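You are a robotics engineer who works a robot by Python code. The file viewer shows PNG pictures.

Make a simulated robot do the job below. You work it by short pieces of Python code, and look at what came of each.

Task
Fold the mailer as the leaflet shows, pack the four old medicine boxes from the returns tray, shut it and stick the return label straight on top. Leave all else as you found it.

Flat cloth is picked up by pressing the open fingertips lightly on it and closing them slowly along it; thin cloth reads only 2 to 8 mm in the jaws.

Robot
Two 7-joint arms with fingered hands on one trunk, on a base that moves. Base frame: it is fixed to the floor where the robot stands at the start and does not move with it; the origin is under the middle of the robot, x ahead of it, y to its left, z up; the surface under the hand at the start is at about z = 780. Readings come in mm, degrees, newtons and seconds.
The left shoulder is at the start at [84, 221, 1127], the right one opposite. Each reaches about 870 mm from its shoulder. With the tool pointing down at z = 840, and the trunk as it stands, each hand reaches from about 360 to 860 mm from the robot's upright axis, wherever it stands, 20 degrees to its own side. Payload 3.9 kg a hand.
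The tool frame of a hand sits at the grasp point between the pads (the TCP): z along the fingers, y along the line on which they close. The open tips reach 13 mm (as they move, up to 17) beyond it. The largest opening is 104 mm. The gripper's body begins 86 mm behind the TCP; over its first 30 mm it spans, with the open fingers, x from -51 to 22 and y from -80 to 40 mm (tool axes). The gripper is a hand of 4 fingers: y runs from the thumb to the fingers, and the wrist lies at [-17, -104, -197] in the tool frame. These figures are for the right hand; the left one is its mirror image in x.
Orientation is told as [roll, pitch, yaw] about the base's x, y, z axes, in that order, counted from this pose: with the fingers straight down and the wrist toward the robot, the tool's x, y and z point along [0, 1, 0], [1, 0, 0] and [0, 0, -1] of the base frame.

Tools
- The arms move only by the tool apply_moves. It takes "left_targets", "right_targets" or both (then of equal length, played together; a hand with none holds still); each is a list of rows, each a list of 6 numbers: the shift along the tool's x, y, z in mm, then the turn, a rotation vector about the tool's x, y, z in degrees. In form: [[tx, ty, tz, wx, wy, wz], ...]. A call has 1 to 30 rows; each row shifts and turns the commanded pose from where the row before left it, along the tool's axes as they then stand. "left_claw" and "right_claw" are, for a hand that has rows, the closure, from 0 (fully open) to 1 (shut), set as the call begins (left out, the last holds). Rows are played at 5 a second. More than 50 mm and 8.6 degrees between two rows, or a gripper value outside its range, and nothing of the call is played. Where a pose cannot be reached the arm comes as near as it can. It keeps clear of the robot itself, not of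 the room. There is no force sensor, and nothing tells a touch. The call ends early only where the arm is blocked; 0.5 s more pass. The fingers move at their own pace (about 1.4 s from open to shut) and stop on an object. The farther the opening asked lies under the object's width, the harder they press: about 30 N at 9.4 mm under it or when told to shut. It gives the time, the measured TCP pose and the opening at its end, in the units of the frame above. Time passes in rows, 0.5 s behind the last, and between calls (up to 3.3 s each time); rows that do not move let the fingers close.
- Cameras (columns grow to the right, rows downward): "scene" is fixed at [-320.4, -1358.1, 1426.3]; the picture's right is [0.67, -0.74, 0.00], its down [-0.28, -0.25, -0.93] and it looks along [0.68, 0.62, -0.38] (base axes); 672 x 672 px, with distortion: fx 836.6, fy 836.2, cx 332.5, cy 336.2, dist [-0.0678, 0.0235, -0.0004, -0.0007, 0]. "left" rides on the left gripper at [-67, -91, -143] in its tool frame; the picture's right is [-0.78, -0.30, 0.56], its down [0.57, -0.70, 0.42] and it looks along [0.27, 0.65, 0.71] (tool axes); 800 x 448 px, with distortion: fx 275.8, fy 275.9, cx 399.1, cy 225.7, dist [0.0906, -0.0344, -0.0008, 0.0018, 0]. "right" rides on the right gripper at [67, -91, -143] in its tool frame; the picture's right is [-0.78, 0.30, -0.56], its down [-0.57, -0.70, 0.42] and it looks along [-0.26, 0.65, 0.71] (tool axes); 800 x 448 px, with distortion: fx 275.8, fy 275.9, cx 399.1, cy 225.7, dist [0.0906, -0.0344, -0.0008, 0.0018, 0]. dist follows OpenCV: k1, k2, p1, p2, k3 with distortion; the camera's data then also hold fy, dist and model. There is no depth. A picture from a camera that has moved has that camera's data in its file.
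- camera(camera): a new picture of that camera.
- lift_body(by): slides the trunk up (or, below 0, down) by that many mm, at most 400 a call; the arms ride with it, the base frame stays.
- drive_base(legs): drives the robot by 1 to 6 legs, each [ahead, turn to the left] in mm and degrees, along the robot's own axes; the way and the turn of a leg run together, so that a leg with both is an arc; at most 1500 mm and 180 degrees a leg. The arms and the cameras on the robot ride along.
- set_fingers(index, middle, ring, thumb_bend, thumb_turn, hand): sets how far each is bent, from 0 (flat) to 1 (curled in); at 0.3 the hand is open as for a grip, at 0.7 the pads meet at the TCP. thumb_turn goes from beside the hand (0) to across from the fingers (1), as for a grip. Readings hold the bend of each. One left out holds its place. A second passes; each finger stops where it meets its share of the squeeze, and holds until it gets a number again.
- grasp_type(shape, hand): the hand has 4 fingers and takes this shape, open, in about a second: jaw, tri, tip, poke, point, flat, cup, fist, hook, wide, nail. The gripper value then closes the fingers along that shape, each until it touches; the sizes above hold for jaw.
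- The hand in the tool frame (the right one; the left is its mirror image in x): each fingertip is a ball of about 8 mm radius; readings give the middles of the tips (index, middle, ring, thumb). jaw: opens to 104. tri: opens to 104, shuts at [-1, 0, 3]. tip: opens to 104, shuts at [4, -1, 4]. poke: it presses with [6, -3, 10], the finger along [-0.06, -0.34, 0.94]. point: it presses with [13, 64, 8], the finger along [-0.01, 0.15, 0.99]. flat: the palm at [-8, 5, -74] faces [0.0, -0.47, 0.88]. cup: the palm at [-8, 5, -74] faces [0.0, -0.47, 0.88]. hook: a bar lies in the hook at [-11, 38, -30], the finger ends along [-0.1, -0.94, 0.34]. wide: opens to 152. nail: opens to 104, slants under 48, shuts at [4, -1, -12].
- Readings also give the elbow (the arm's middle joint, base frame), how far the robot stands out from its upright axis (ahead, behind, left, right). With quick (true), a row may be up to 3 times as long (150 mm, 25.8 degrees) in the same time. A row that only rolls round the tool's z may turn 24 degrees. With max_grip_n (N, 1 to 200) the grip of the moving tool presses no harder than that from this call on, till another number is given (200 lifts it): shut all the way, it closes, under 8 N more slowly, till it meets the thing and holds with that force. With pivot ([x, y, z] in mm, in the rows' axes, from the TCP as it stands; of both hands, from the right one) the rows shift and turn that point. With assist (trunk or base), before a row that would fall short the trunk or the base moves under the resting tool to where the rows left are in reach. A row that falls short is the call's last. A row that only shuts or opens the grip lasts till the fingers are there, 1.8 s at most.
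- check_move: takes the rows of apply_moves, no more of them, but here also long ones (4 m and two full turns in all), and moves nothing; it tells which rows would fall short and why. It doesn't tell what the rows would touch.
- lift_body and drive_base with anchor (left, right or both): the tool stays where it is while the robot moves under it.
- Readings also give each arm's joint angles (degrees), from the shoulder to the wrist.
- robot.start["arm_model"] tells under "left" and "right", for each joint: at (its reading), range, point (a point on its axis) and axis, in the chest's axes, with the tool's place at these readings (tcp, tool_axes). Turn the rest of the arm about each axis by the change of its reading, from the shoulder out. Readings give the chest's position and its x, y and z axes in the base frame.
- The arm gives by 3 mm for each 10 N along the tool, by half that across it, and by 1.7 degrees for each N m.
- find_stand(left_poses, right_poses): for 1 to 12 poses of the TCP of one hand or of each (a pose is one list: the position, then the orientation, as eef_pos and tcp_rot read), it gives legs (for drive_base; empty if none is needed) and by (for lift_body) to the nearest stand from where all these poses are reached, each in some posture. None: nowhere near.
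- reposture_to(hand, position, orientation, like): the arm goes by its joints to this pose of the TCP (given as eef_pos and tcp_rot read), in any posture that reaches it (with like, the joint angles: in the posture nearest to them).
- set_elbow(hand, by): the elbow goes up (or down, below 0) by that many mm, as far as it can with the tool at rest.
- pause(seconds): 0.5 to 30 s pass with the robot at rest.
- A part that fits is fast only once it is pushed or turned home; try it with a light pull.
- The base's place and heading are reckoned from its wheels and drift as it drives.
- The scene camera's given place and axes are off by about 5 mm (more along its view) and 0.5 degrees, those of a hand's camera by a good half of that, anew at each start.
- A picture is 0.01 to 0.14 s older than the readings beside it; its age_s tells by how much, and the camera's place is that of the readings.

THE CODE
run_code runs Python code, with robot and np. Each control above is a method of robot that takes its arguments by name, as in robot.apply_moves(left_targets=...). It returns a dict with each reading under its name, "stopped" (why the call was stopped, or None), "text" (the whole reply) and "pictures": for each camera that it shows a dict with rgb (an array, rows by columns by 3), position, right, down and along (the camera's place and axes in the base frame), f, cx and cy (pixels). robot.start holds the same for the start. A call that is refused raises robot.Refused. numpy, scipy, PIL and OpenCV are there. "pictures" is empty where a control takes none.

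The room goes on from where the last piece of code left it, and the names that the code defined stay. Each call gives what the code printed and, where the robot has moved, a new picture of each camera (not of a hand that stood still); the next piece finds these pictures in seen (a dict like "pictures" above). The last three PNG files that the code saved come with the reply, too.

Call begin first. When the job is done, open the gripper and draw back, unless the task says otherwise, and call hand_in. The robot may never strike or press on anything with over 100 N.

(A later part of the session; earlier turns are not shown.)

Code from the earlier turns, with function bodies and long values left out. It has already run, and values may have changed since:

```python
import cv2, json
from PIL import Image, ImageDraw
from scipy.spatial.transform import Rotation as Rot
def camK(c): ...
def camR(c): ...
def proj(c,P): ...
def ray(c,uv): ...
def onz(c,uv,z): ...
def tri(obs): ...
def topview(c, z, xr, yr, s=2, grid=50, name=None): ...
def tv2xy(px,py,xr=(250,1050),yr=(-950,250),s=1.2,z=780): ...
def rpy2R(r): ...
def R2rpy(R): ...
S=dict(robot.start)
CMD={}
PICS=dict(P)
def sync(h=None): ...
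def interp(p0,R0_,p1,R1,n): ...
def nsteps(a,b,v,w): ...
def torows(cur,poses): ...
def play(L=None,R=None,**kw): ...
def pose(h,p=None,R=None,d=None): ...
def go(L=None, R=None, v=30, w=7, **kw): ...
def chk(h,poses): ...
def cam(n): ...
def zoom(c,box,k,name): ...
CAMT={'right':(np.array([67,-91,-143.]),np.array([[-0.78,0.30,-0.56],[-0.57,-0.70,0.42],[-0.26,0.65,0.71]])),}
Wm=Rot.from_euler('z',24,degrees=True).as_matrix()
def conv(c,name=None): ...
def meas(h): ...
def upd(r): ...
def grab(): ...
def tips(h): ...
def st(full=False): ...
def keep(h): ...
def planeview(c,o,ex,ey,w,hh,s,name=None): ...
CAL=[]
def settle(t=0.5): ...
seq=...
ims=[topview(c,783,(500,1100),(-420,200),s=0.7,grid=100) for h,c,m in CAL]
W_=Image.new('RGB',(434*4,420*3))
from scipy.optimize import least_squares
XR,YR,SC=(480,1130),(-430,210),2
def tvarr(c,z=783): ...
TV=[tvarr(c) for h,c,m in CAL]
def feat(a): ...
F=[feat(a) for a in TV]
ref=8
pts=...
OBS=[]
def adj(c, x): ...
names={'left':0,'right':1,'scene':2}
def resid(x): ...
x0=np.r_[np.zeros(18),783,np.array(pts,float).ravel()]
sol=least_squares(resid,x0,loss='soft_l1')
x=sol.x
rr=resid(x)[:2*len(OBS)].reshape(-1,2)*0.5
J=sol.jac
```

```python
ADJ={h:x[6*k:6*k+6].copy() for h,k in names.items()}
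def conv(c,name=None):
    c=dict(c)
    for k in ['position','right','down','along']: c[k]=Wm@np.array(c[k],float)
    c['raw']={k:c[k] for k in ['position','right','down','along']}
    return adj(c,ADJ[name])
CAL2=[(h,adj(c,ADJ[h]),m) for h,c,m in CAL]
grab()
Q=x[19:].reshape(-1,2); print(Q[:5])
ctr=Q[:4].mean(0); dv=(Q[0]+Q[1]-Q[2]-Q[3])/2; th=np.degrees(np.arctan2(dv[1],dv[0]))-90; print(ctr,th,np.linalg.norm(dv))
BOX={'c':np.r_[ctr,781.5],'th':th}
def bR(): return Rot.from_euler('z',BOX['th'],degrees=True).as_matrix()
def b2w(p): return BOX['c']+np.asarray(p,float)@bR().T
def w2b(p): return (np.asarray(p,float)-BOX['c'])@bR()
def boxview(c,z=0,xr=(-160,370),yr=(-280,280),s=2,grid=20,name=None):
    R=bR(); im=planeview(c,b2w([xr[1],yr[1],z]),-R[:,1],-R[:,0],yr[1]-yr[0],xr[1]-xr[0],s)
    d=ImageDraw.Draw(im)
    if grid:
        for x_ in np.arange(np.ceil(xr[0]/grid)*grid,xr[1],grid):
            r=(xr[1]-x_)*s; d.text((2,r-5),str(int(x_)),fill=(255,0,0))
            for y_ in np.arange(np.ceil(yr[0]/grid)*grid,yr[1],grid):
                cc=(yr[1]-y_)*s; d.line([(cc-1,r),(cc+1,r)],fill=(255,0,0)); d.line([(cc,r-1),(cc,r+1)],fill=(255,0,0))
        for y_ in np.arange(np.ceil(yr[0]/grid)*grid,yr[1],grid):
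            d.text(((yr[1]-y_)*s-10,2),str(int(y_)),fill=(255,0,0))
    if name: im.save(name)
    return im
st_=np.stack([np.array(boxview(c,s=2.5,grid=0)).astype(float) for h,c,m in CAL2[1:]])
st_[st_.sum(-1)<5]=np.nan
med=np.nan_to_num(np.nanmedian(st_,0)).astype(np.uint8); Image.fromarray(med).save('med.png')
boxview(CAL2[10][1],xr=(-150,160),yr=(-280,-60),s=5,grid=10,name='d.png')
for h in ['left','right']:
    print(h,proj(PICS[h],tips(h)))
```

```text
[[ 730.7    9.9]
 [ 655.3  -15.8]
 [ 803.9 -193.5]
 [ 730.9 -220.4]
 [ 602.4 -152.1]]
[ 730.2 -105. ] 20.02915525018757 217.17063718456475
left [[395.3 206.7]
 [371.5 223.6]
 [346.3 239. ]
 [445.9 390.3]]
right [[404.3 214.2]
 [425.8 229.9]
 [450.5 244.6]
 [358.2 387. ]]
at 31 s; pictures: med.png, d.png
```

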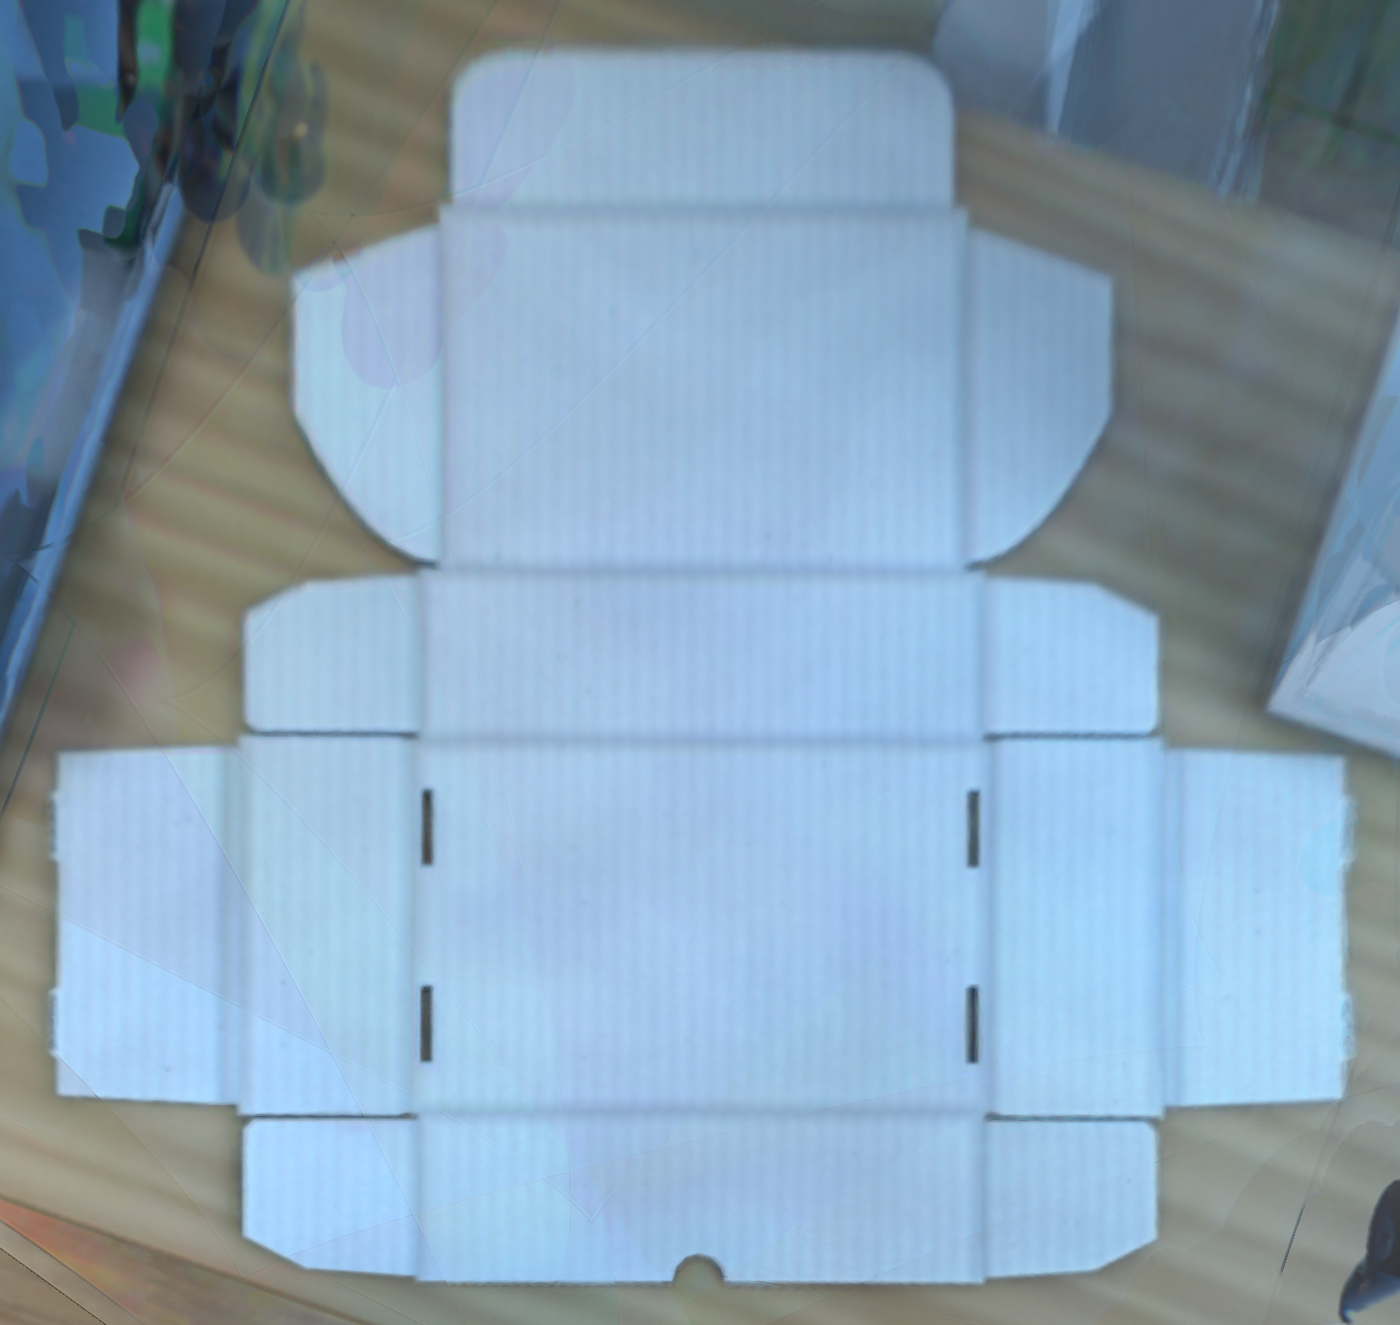

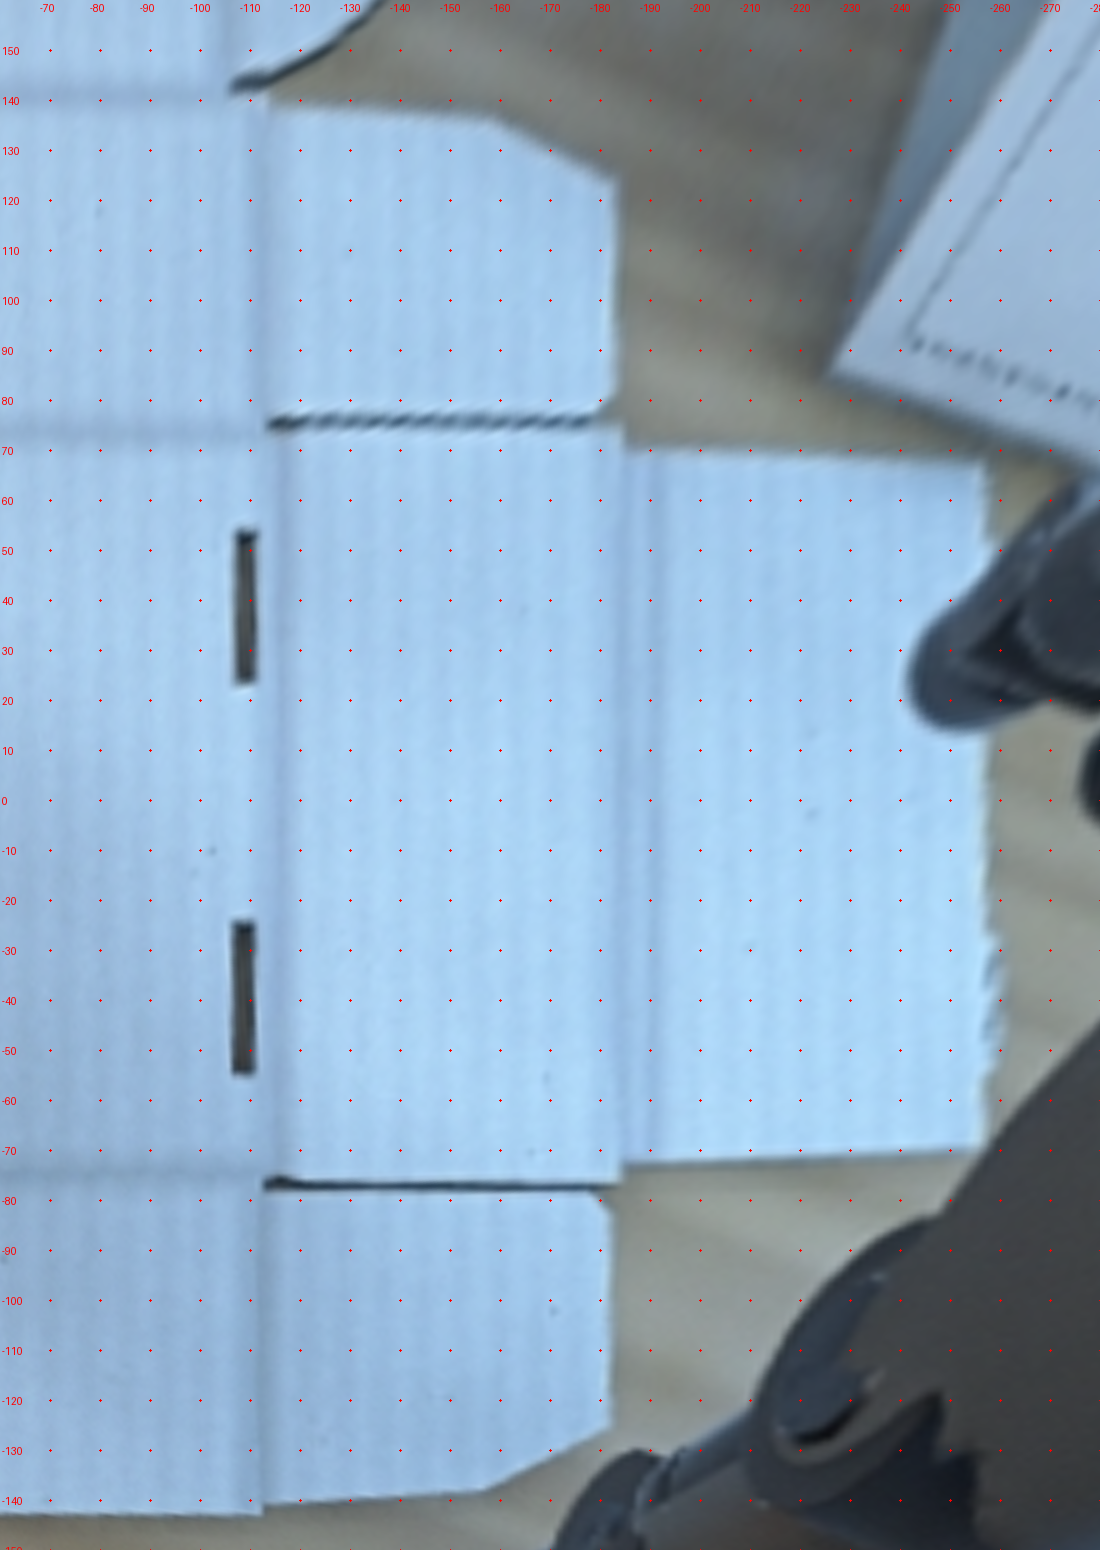

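```python
def shape(h,s): upd(robot.grasp_type(shape=s,hand=h))
def claw(h,v,n=1,**kw): return play(**{('L' if h=='left' else 'R'):[CMD[h]]*n},**{h+'_claw':v},**kw)
def fingers(h,**kw): return upd(robot.set_fingers(hand=h,**kw))
def campose(h,ps):
    p,R=ps; o,A=CAMT[h]; c=dict(PICS[h]); c['position']=p+R@o; c['right'],c['down'],c['along']=A@R.T; return adj(c,ADJ[h])
Lp=pose('left',p=[740,40,900],R=[-35,0,-10])
cc=campose('left',Lp); print(cc['position'])
for uv in [(600,200),(650,150),(550,120)]: print(ray(cc,uv),cc['position']+170*ray(cc,uv)[0])
print(chk('left',Lp))
shape('right','nail')
for v in [0,0.3,0.5,0.6,0.7,0.8,1.0]:
    claw('right',v,3); print(v,S['right_gripper_width'],S['right_bend'],S['right_fingertips'])
claw('right',0.65,3)
```

```text
[ 660.2   82.4 1049. ]
[[ 0.3 -0.8 -0.6]] [708.3 -49.2 952.8]
[[ 0.3 -0.9 -0.4]] [708.9 -63.  975.6]
[[ 0.5 -0.7 -0.4]] [747.2 -44.9 977.4]
every row is in reach
left fingertips at the last pose, as now bent (base frame): [[734.0, -307.0, 904.0], [745.0, -293.0, 890.0], [758.0, -274.0, 880.0], [642.0, -231.0, 899.0]]
0 98.1 [0.32, 0.93, 0.95, 0.3, 0.98] [[12.3, 58.2, 3.0], [-10.6, -2.9, -46.8], [-30.2, -6.5, -52.8], [-0.5, -59.8, 0.3]]
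0.3 73.7 [0.43, 0.93, 0.95, 0.41, 0.99] [[10.6, 42.9, 3.4], [-10.6, -3.5, -45.9], [-30.0, -6.7, -54.2], [-0.1, -44.4, 3.5]]
0.5 51.7 [0.57, 0.93, 0.95, 0.4, 1.0] [[10.3, 32.4, -9.1], [-10.6, -3.5, -45.9], [-30.0, -6.7, -54.2], [1.0, -35.1, -10.5]]
0.6 41.9 [0.64, 0.93, 0.95, 0.43, 1.0] [[9.9, 28.1, -12.0], [-10.4, -2.5, -45.9], [-30.0, -6.7, -54.2], [1.0, -29.0, -13.6]]
0.7 30.9 [0.7, 0.93, 0.95, 0.5, 1.0] [[8.9, 21.8, -12.2], [-10.4, -2.5, -45.9], [-30.0, -6.7, -54.2], [0.7, -23.8, -13.1]]
0.8 20.9 [0.72, 0.93, 0.95, 0.5, 1.0] [[9.0, 17.1, -11.8], [-10.6, -4.2, -45.4], [-30.0, -6.7, -54.2], [1.5, -19.2, -13.0]]
1.0 0.1 [0.78, 0.96, 0.98, 0.57, 1.0] [[7.1, 0.0, -14.0], [-10.4, -3.4, -49.6], [-30.3, -6.9, -58.2], [-2.1, -3.5, -15.5]]
at 43 s; pictures: scene, right
```

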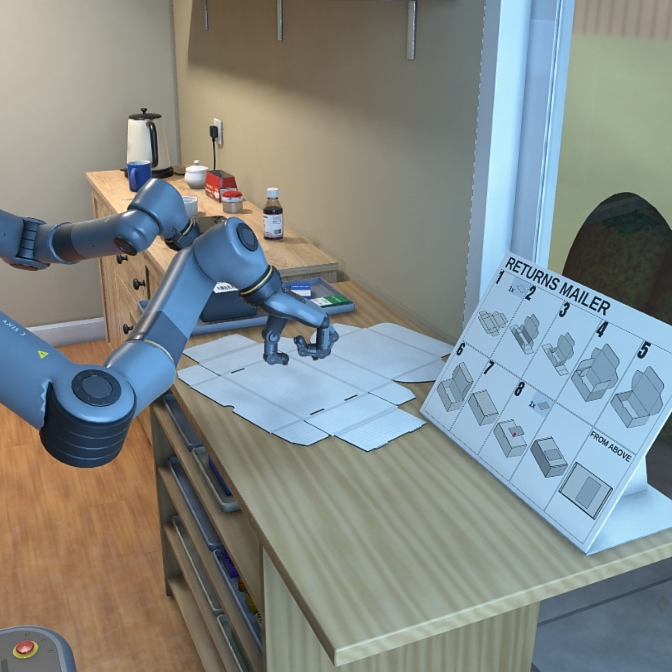

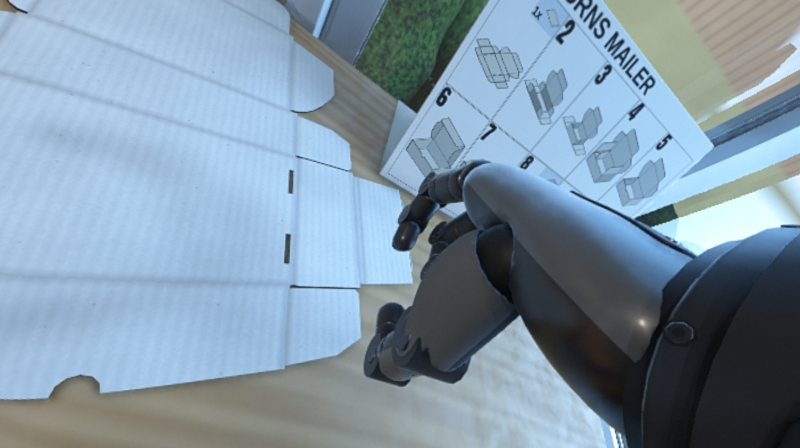

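```python
Lp=pose('left',p=[750,90,880],R=[-45,0,-10])
cc=campose('left',Lp); print(cc['position'])
tp=cc['position']+170*ray(cc,(620,170))[0]; print(tp)
go(L=Lp,R=pose('right',p=tp+[0,-60,0],R=[0,0,15])); settle(); c=cam('left'); st(True)
uv=proj(c,meas('right')[0]); print(uv)
zoom(c,(450,20,800,300),4,'z.png')
```

```text
[ 674.6  157.5 1021.8]
[723.9   6.2 962.1]
left [750.2  89.2 880.7] [-45.    0.1 -10.2] err [ 0.2 -0.8  0.7] [ 0.   0.1 -0.2] w 103.8 jaw [0.3, 0.3, 0.3, 0.3, 0.98]
   joints [36.4, 42.0, -17.2, 79.8, 84.6, -61.0, 16.5] elbow [327.9 279.5 971.8] 
   tips [[805.5, 68.3, 887.0], [810.3, 84.0, 869.6], [813.4, 102.9, 855.5], [690.2, 99.2, 880.4]]
right [721.  -54.8 962.6] [ 0.2  0.  15.1] err [-2.9 -0.9  0.5] [0.2 0.1 0.1] w 36.3 nail [0.67, 0.93, 0.95, 0.47, 1.0]
   joints [65.8, 24.2, -50.4, 89.3, 39.0, -83.7, 51.3] elbow [ 436.6 -370.4 1041.7] 
   tips [[742.4, -38.6, 974.8], [720.3, -66.6, 1008.8], [722.1, -85.7, 1016.6], [694.6, -61.5, 976.2]]
t 45.7 base [16.0, -131.4, -23.0] chest [  69.8 -114.8 1123. ] stopped None
[691.  156.5]
at 46 s; pictures: scene, right, left, z.png
```

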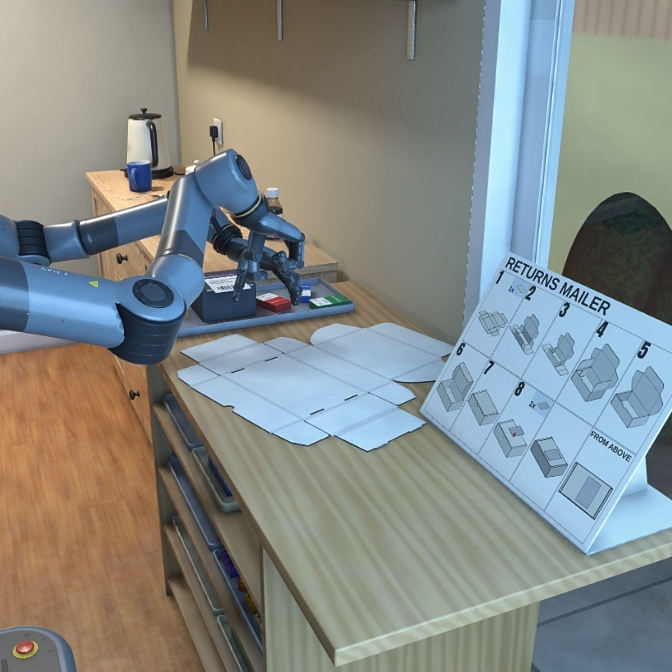

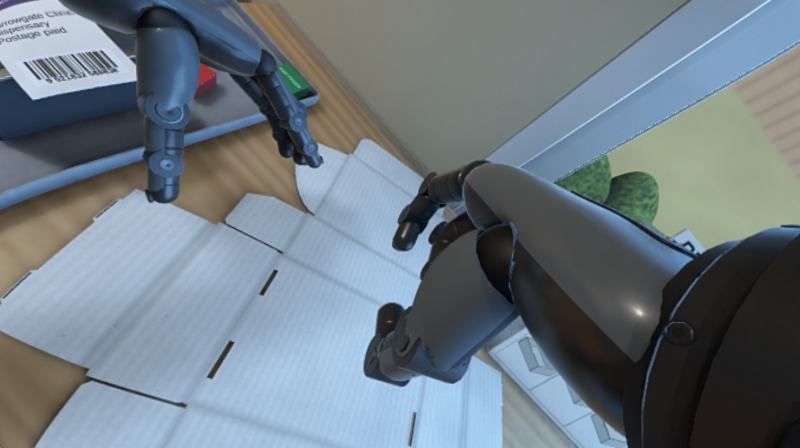

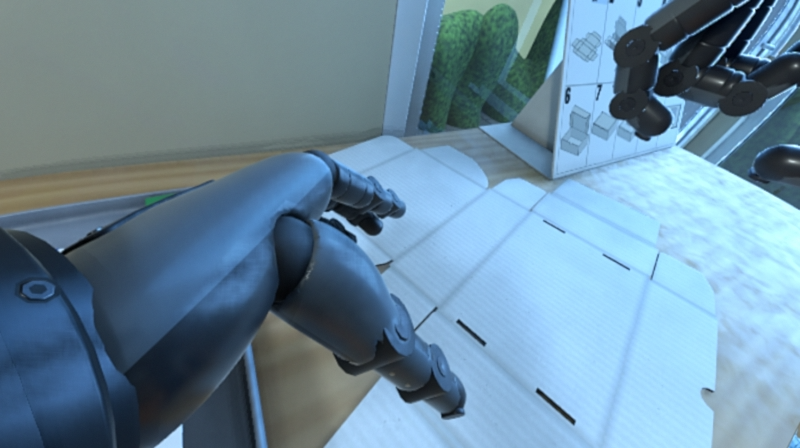

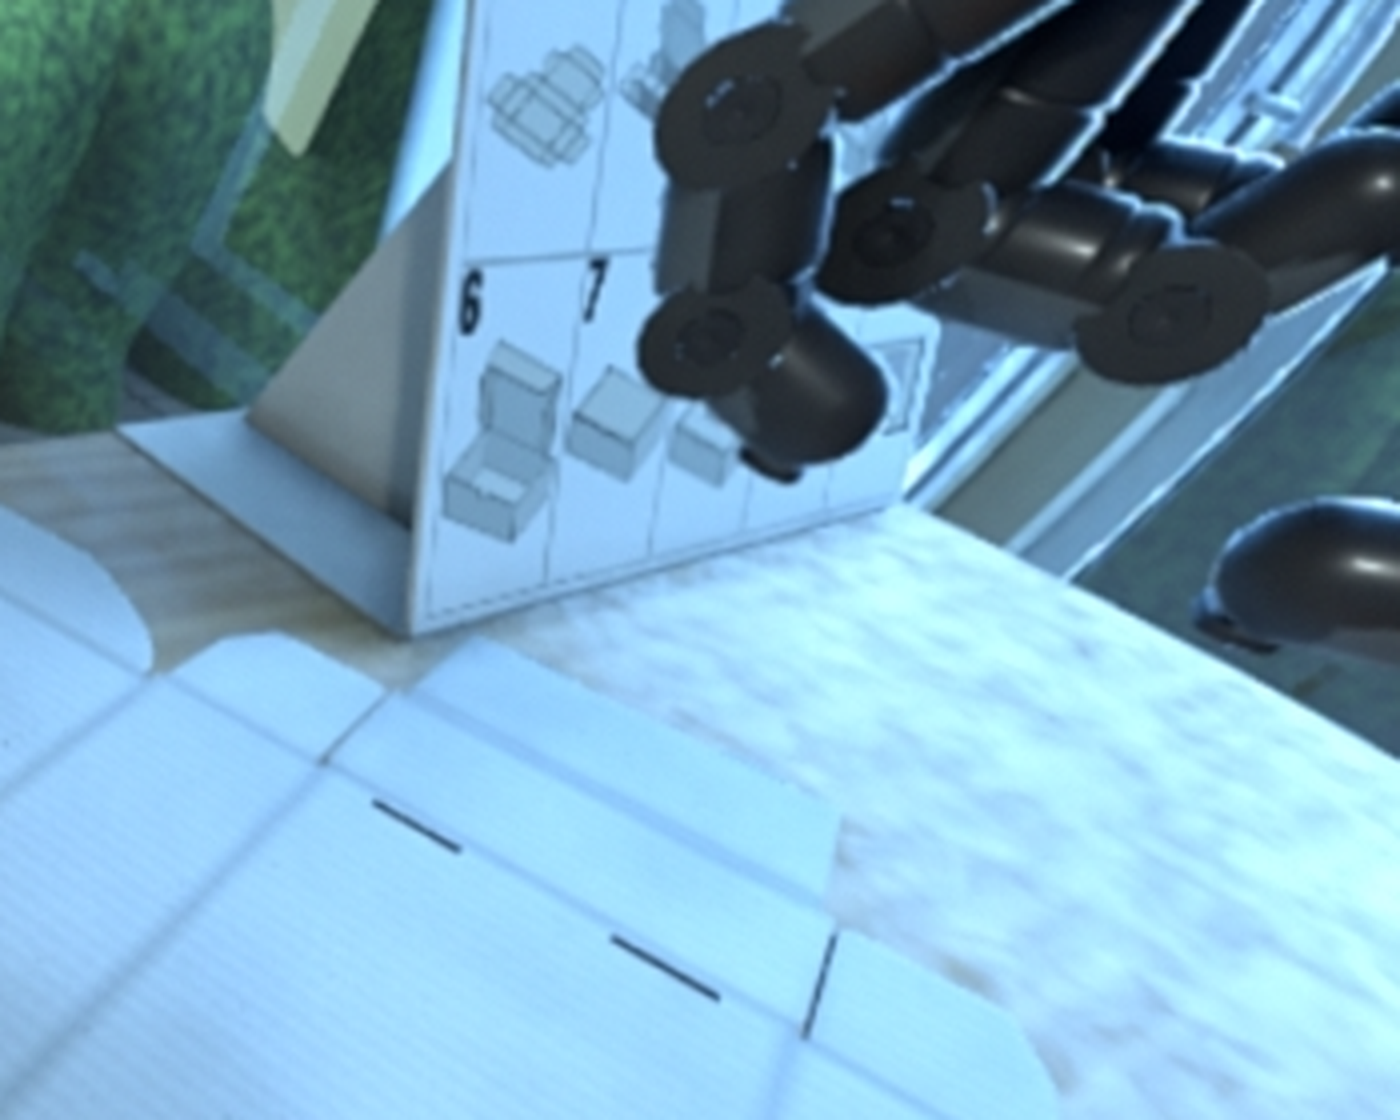

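```python
def profile(c,h,xt,yr=(-110,100),zr=(-130,30),s=5,name=None):
    p,R=meas(h)
    im=planeview(c,p+R@np.array([xt,yr[1],zr[0]]),-R[:,1],R[:,2],yr[1]-yr[0],zr[1]-zr[0],s)
    im=Image.fromarray((255*(np.array(im)/255.)**0.6).astype(np.uint8))
    d=ImageDraw.Draw(im)
    for y in range(int(np.ceil(yr[0]/10)*10),yr[1],10):
        d.text(((yr[1]-y)*s-8,2),str(y),fill=(255,0,0))
        for z in range(int(np.ceil(zr[0]/10)*10),zr[1],10):
            a,b=(yr[1]-y)*s,(z-zr[0])*s; d.ellipse([a-1,b-1,a+1,b+1],fill=(255,0,0))
    for z in range(int(np.ceil(zr[0]/10)*10),zr[1],10): d.text((2,(z-zr[0])*s-5),str(z),fill=(255,0,0))
    for t in S[h+'_fingertips']:
        a,b=(yr[1]-t[1])*s,(t[2]-zr[0])*s; d.ellipse([a-8*s,b-8*s,a+8*s,b+8*s],outline=(0,255,0))
    if name: im.save(name)
    return im
go(L=pose('left',p=[770,70,850],R=[-50,-5,-15]),R=pose('right',p=[745,-35,950],R=[0,0,-15])); settle(); c=cam('left'); st()
p,R=meas('right'); print(R.T@(c['position']-p))
profile(c,'right',6,yr=(-70,70),zr=(-70,20),s=9,name='p1.png'); print(S['right_fingertips'])
```

```text
left [770.5  69.4 851.4] [-49.9  -5.  -15.1] err [ 0.5 -0.6  1.4] [ 0.1 -0.  -0.1] w 103.8 jaw [0.3, 0.3, 0.3, 0.3, 0.98]
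right [743.8 -34.8 949.5] [ -0.    0.2 -14.7] err [-1.2  0.2 -0.5] [0.1 0.2 0.3] w 36.3 nail [0.67, 0.93, 0.95, 0.47, 1.0]
t 47.7 base [16.0, -131.4, -23.0] chest [  70.  -114.6 1122.9] stopped None
[172.2 -97.4 -30.2]
[[10.1, 24.9, -12.2], [-11.1, -3.8, -46.2], [-30.0, -7.0, -54.1], [0.4, -27.3, -13.6]]
at 48 s; pictures: scene, right, left, p1.png
```

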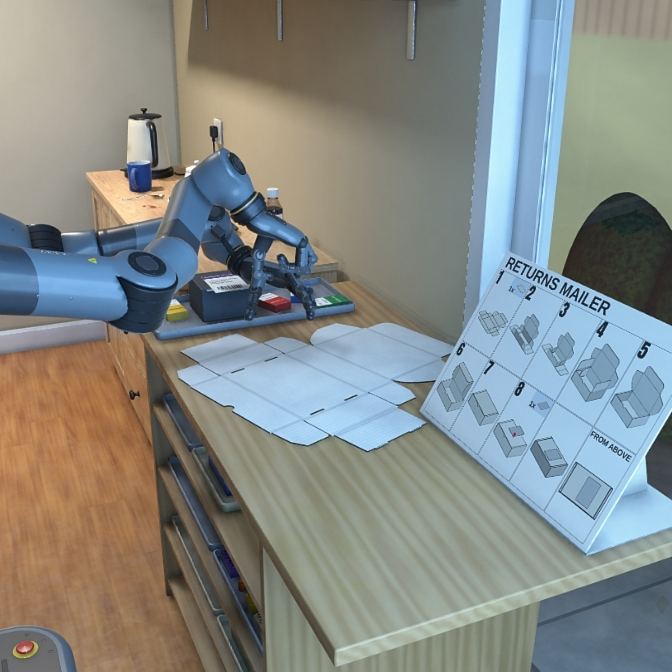

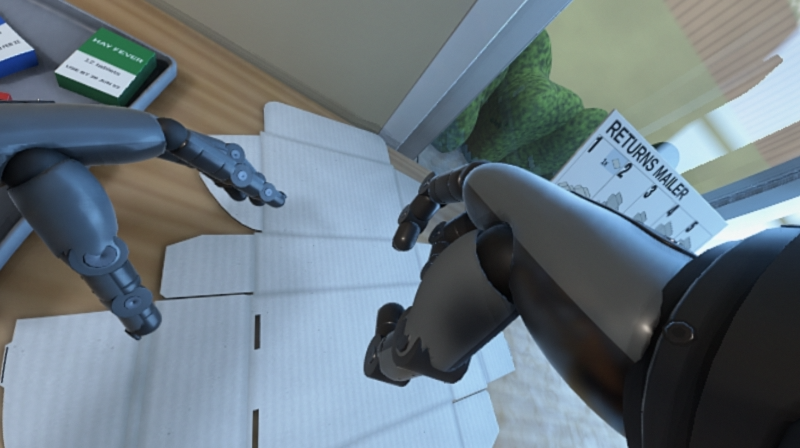

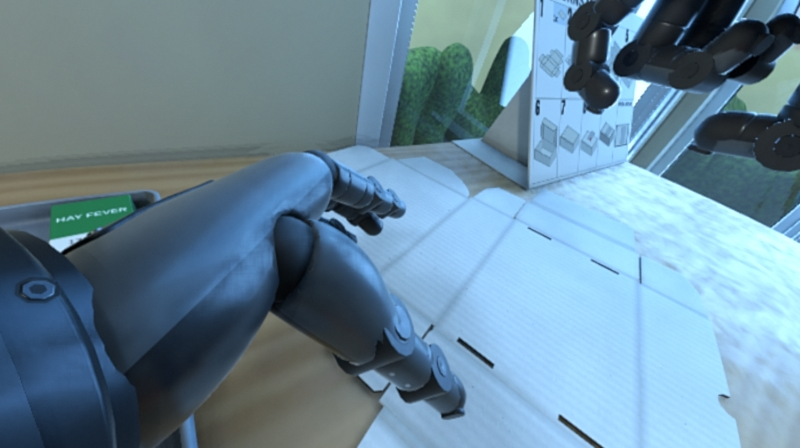

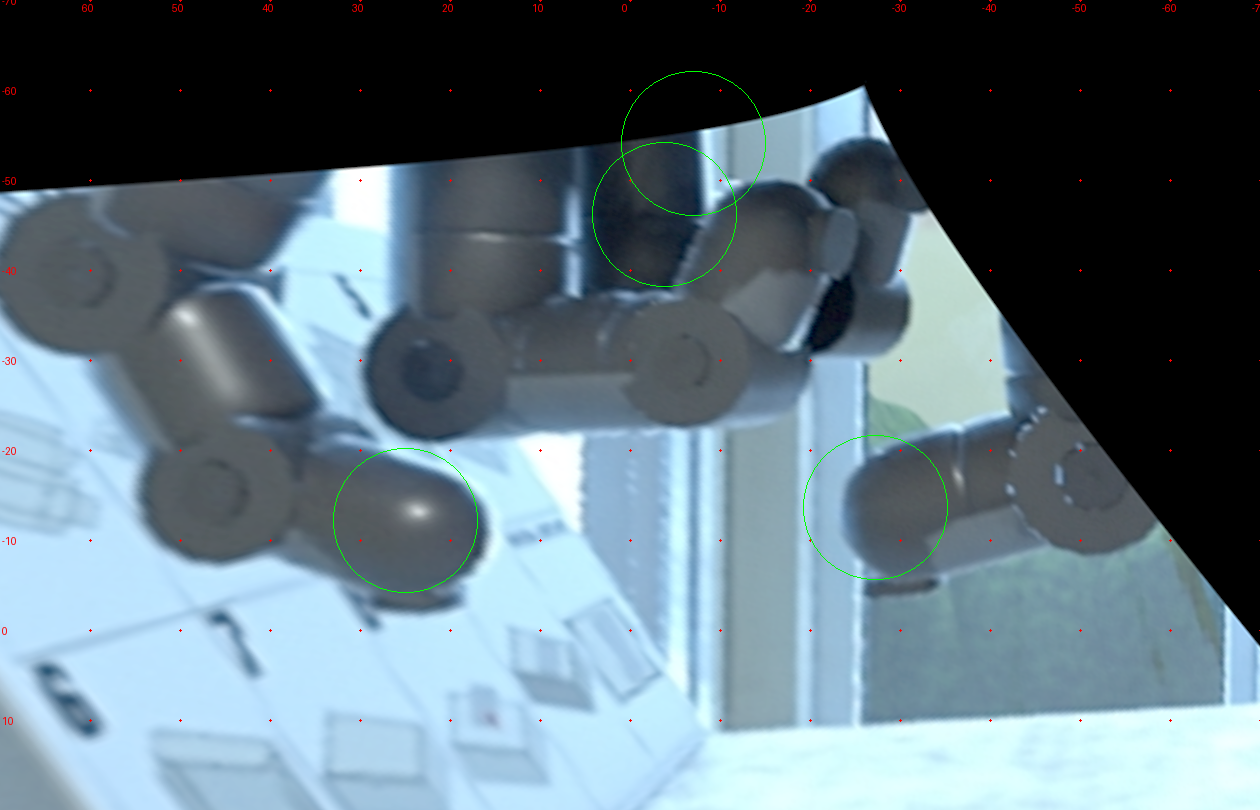

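```python
topview(CAL2[8][1],780,(500,600),(-400,200),s=2.5,grid=20,name='edge.png')
go(L=pose('left',p=[740,130,920],R=[-20,0,-10]))
shape('right','jaw'); claw('right',0,2)
go(R=pose('right',p=[730,-100,830],R=[0,-1.3,20]))
go(R=pose('right',p=[730,-100,800]),v=10); settle(); st()
for z in [797,795,793,792,791,790,789]:
    go(R=pose('right',p=[730,-100,z])); p,R=meas('right'); print(z,p,R2rpy(R),tips('right')[:,2],S['right_bend'])
```

```text
left [739.6 130.  920.5] [-20.   -0.1  -9.9] err [-0.4 -0.   0.5] [-0.  -0.1  0.1] w 103.8 jaw [0.3, 0.3, 0.3, 0.3, 0.98]
right [727.3 -99.9 798.9] [ 0.1 -1.5 20.1] err [-2.7  0.1 -1.1] [ 0.2 -0.2  0.1] w 94.9 jaw [0.31, 0.3, 0.3, 0.35, 0.98]
t 55.4 base [16.0, -131.4, -23.0] chest [  70.  -114.6 1122.5] stopped None
797 [729.2 -99.7 798.1] [ 0.1 -1.5 20.1] [797.3 796.1 798.7 795.6] [0.31, 0.3, 0.3, 0.35, 0.98]
795 [728.1 -99.7 794.7] [ 0.1 -1.5 20.1] [793.9 792.7 795.3 792.2] [0.31, 0.3, 0.3, 0.35, 0.98]
793 [727.4 -97.9 794. ] [ 0.1 -1.5 20.1] [793.2 792.  794.6 791.5] [0.31, 0.3, 0.3, 0.35, 0.98]
792 [727.7 -97.8 793.6] [-0.  -1.8 19.9] [793.  791.9 794.6 790.7] [0.31, 0.3, 0.3, 0.35, 0.98]
791 [727.  -98.1 793.6] [ 0.1 -1.3 20. ] [792.6 791.4 794.  792.1] [0.31, 0.3, 0.3, 0.37, 0.97]
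790 [728.1 -98.7 793. ] [ 0.1 -1.6 20.1] [792.3 791.7 793.7 790.3] [0.31, 0.3, 0.3, 0.36, 0.98]
789 [728.3 -98.6 793.4] [ 0.  -1.6 20.1] [792.6 790.8 794.2 791.1] [0.31, 0.3, 0.3, 0.4, 0.97]
at 63 s; pictures: scene, right, left, edge.png
```

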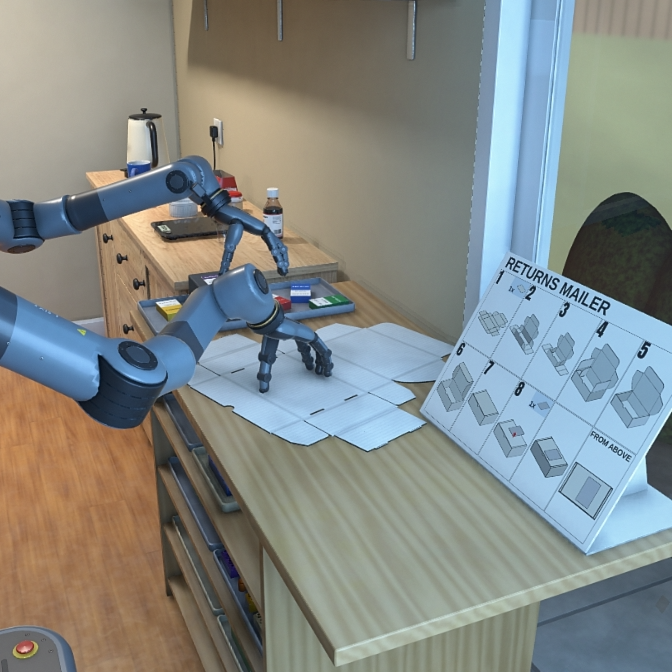

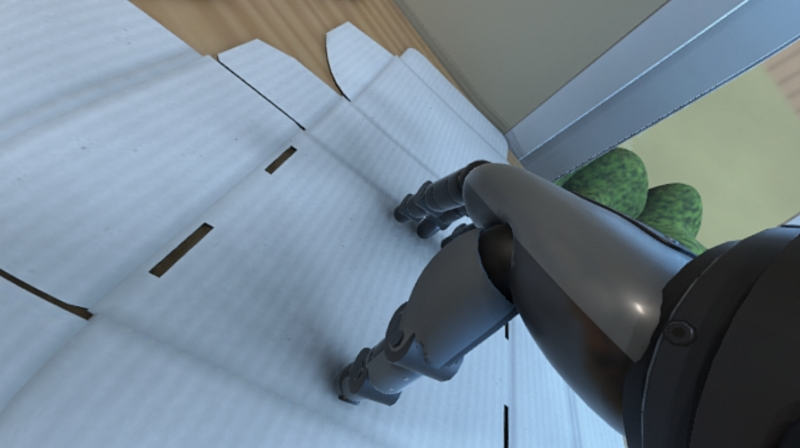

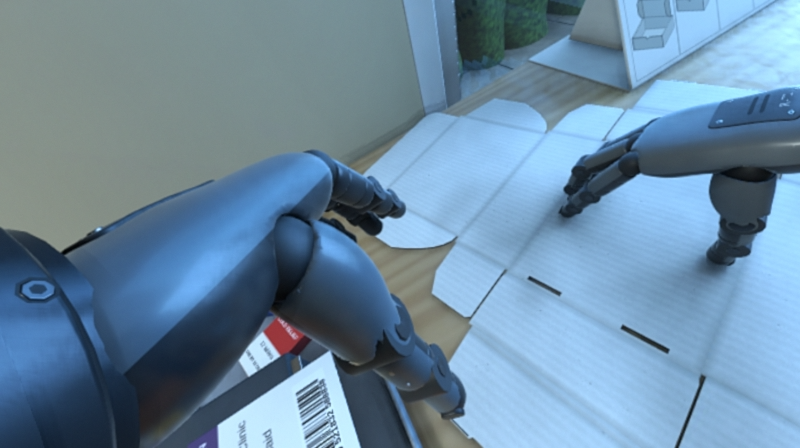

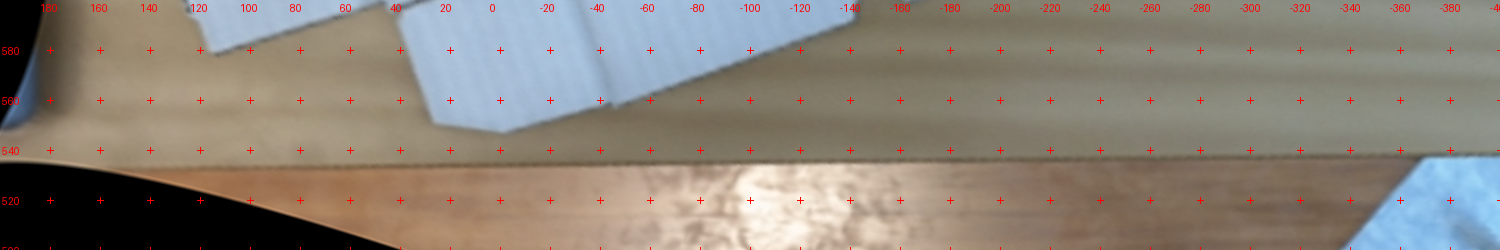

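```python
go(R=pose('right',p=[730,-100,790.5]))
go(R=[pose('right',p=[690,-101,790.5],R=[0,-1.3,17]),pose('right',p=[618,-104,790.5],R=[0,-1.3,0.5])],v=8,w=2); settle(); st(True)
c=cam('scene'); topview(c,781.5,(440,1040),(-420,220),s=1.6,name='t.png')
```

```text
left [738.2 128.8 919.9] [-20.   -0.1  -9.9] err [-1.8 -1.2 -0.1] [-0.  -0.1  0.1] w 103.8 jaw [0.3, 0.3, 0.3, 0.3, 0.98]
   joints [38.9, 51.7, -23.2, 93.4, 67.4, -67.1, 25.2] elbow [ 321.7  311.4 1005.5] 
   tips [[793.4, 106.5, 921.3], [799.1, 127.9, 912.4], [802.9, 151.0, 907.7], [678.2, 138.7, 919.1]]
right [ 616.8 -104.1  793.8] [-0.1 -1.9  0.7] err [-1.2 -0.1  3.3] [-0.1 -0.6  0.2] w 94.0 jaw [0.31, 0.3, 0.3, 0.35, 0.98]
   joints [40.3, 30.5, -62.8, 108.3, 12.0, -84.8, 75.3] elbow [ 354.8 -432.8  939.5] 
   tips [[675.3, -91.2, 793.3], [677.3, -114.2, 792.0], [676.7, -138.9, 794.9], [556.5, -104.9, 791.5]]
t 70.6 base [16.0, -131.4, -23.0] chest [  69.7 -114.  1123.8] stopped None
at 71 s; pictures: scene, right, t.png
```

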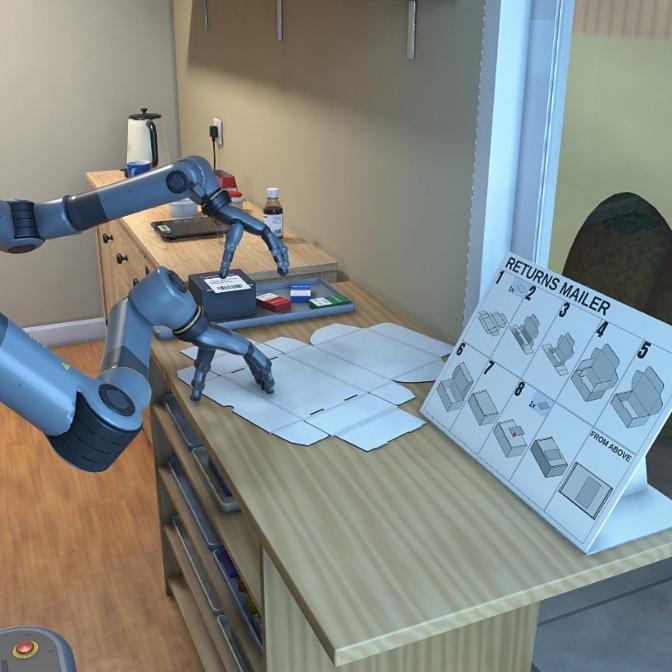

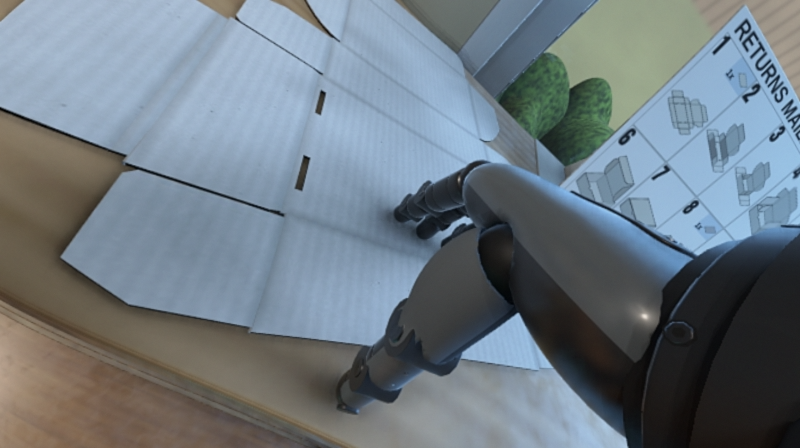

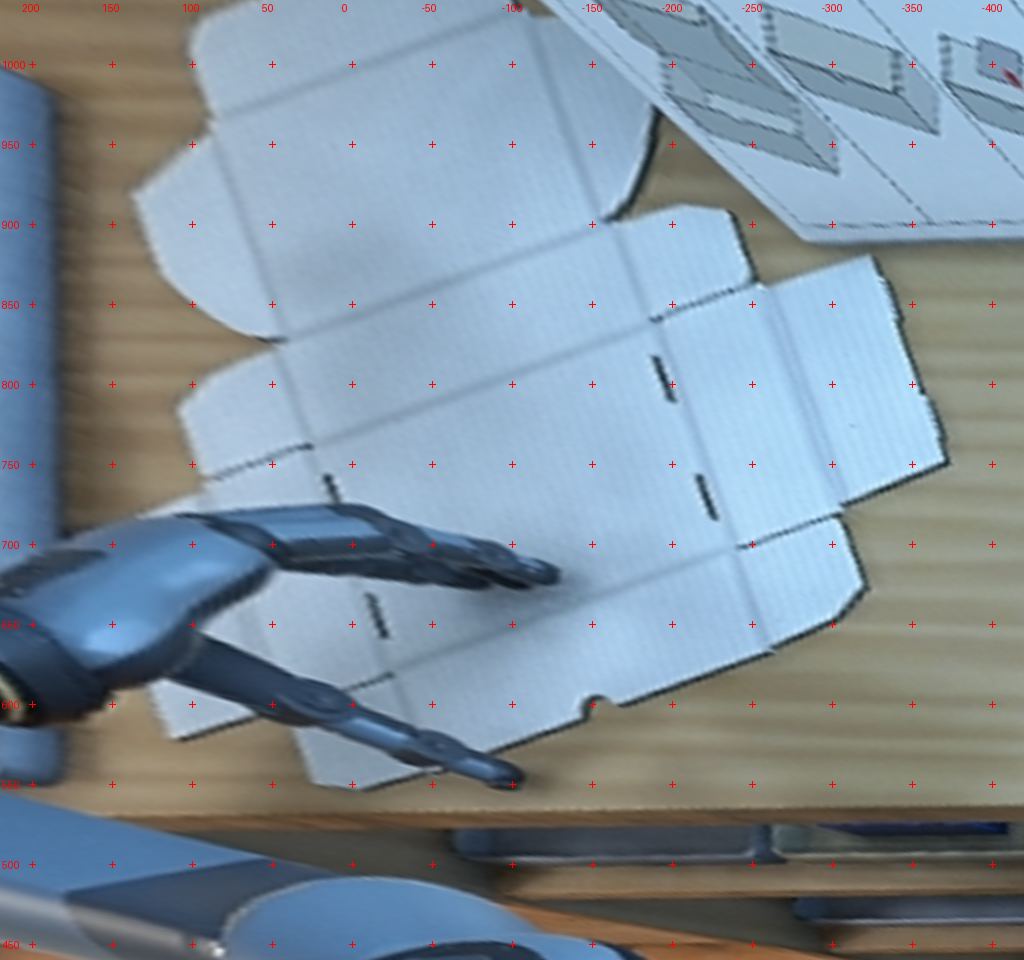

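```python
go(R=pose('right',d=[0,0,60]))
go(L=pose('left',p=[790,110,860],R=[-50,-5,-10]),R=pose('right',p=[690,-110,900],R=[0,0,0])); settle(); st()
ims=[]
for s in ['jaw','flat','point','poke','hook','tip']:
    shape('right',s); settle(0.5); c=cam('left'); print(s,S['right_bend'],S['right_fingertips'])
    ims.append(profile(c,'right',8,yr=(-90,120),zr=(-120,30),s=3))
p,R=meas('right'); print(R.T@(c['position']-p))
def sheet(ims,n,name):
    w,h=ims[0].size; W_=Image.new('RGB',(w*n,h*((len(ims)+n-1)//n)))
    for i,im in enumerate(ims): W_.paste(im,((i%n)*w,(i//n)*h))
    W_.save(name)
sheet(ims,2,'s.png')
```

```text
left [788.1 112.4 859.7] [-49.8  -4.8 -10.3] err [-1.9  2.4 -0.3] [ 0.2  0.2 -0.3] w 103.8 jaw [0.3, 0.3, 0.3, 0.3, 0.98]
right [ 689.2 -108.8  901.1] [0.2 0.3 0.2] err [-0.8  1.2  1.1] [0.2 0.3 0.2] w 94.7 jaw [0.31, 0.3, 0.3, 0.35, 0.98]
t 77.7 base [16.0, -131.4, -23.0] chest [  68.9 -114.8 1124.4] stopped None
jaw [0.31, 0.3, 0.3, 0.35, 0.98] [[12.2, 58.6, 2.4], [-10.9, 59.9, 3.9], [-35.5, 59.5, 0.9], [0.0, -60.3, 0.3]]
flat [0.02, 0.0, 0.0, 0.33, 0.0] [[16.2, 92.5, -18.6], [-9.9, 104.9, -19.0], [-38.6, 96.9, -24.2], [42.6, 54.6, -47.2]]
point [0.29, 1.0, 1.0, 1.0, 0.87] [[12.8, 59.3, 2.8], [-11.5, -7.4, -55.5], [-30.8, -10.4, -62.1], [18.6, 29.3, -25.1]]
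poke [0.76, 0.93, 0.95, 1.0, 0.83] [[6.6, -13.4, -2.3], [-11.1, -4.1, -46.0], [-30.5, -6.6, -54.6], [18.6, 18.1, -42.1]]
hook [0.59, 0.52, 0.58, 0.36, 0.14] [[9.5, 33.8, -16.1], [-11.1, 38.4, -9.5], [-33.1, 31.6, -15.5], [49.5, 48.1, -40.8]]
tip [0.32, 0.93, 0.95, 0.16, 0.98] [[12.8, 56.1, 3.9], [-11.7, -4.4, -46.3], [-30.2, -7.0, -54.2], [0.4, -59.6, 0.8]]
[300.5  16.5 -85.3]
at 89 s; pictures: scene, right, left, s.png
```

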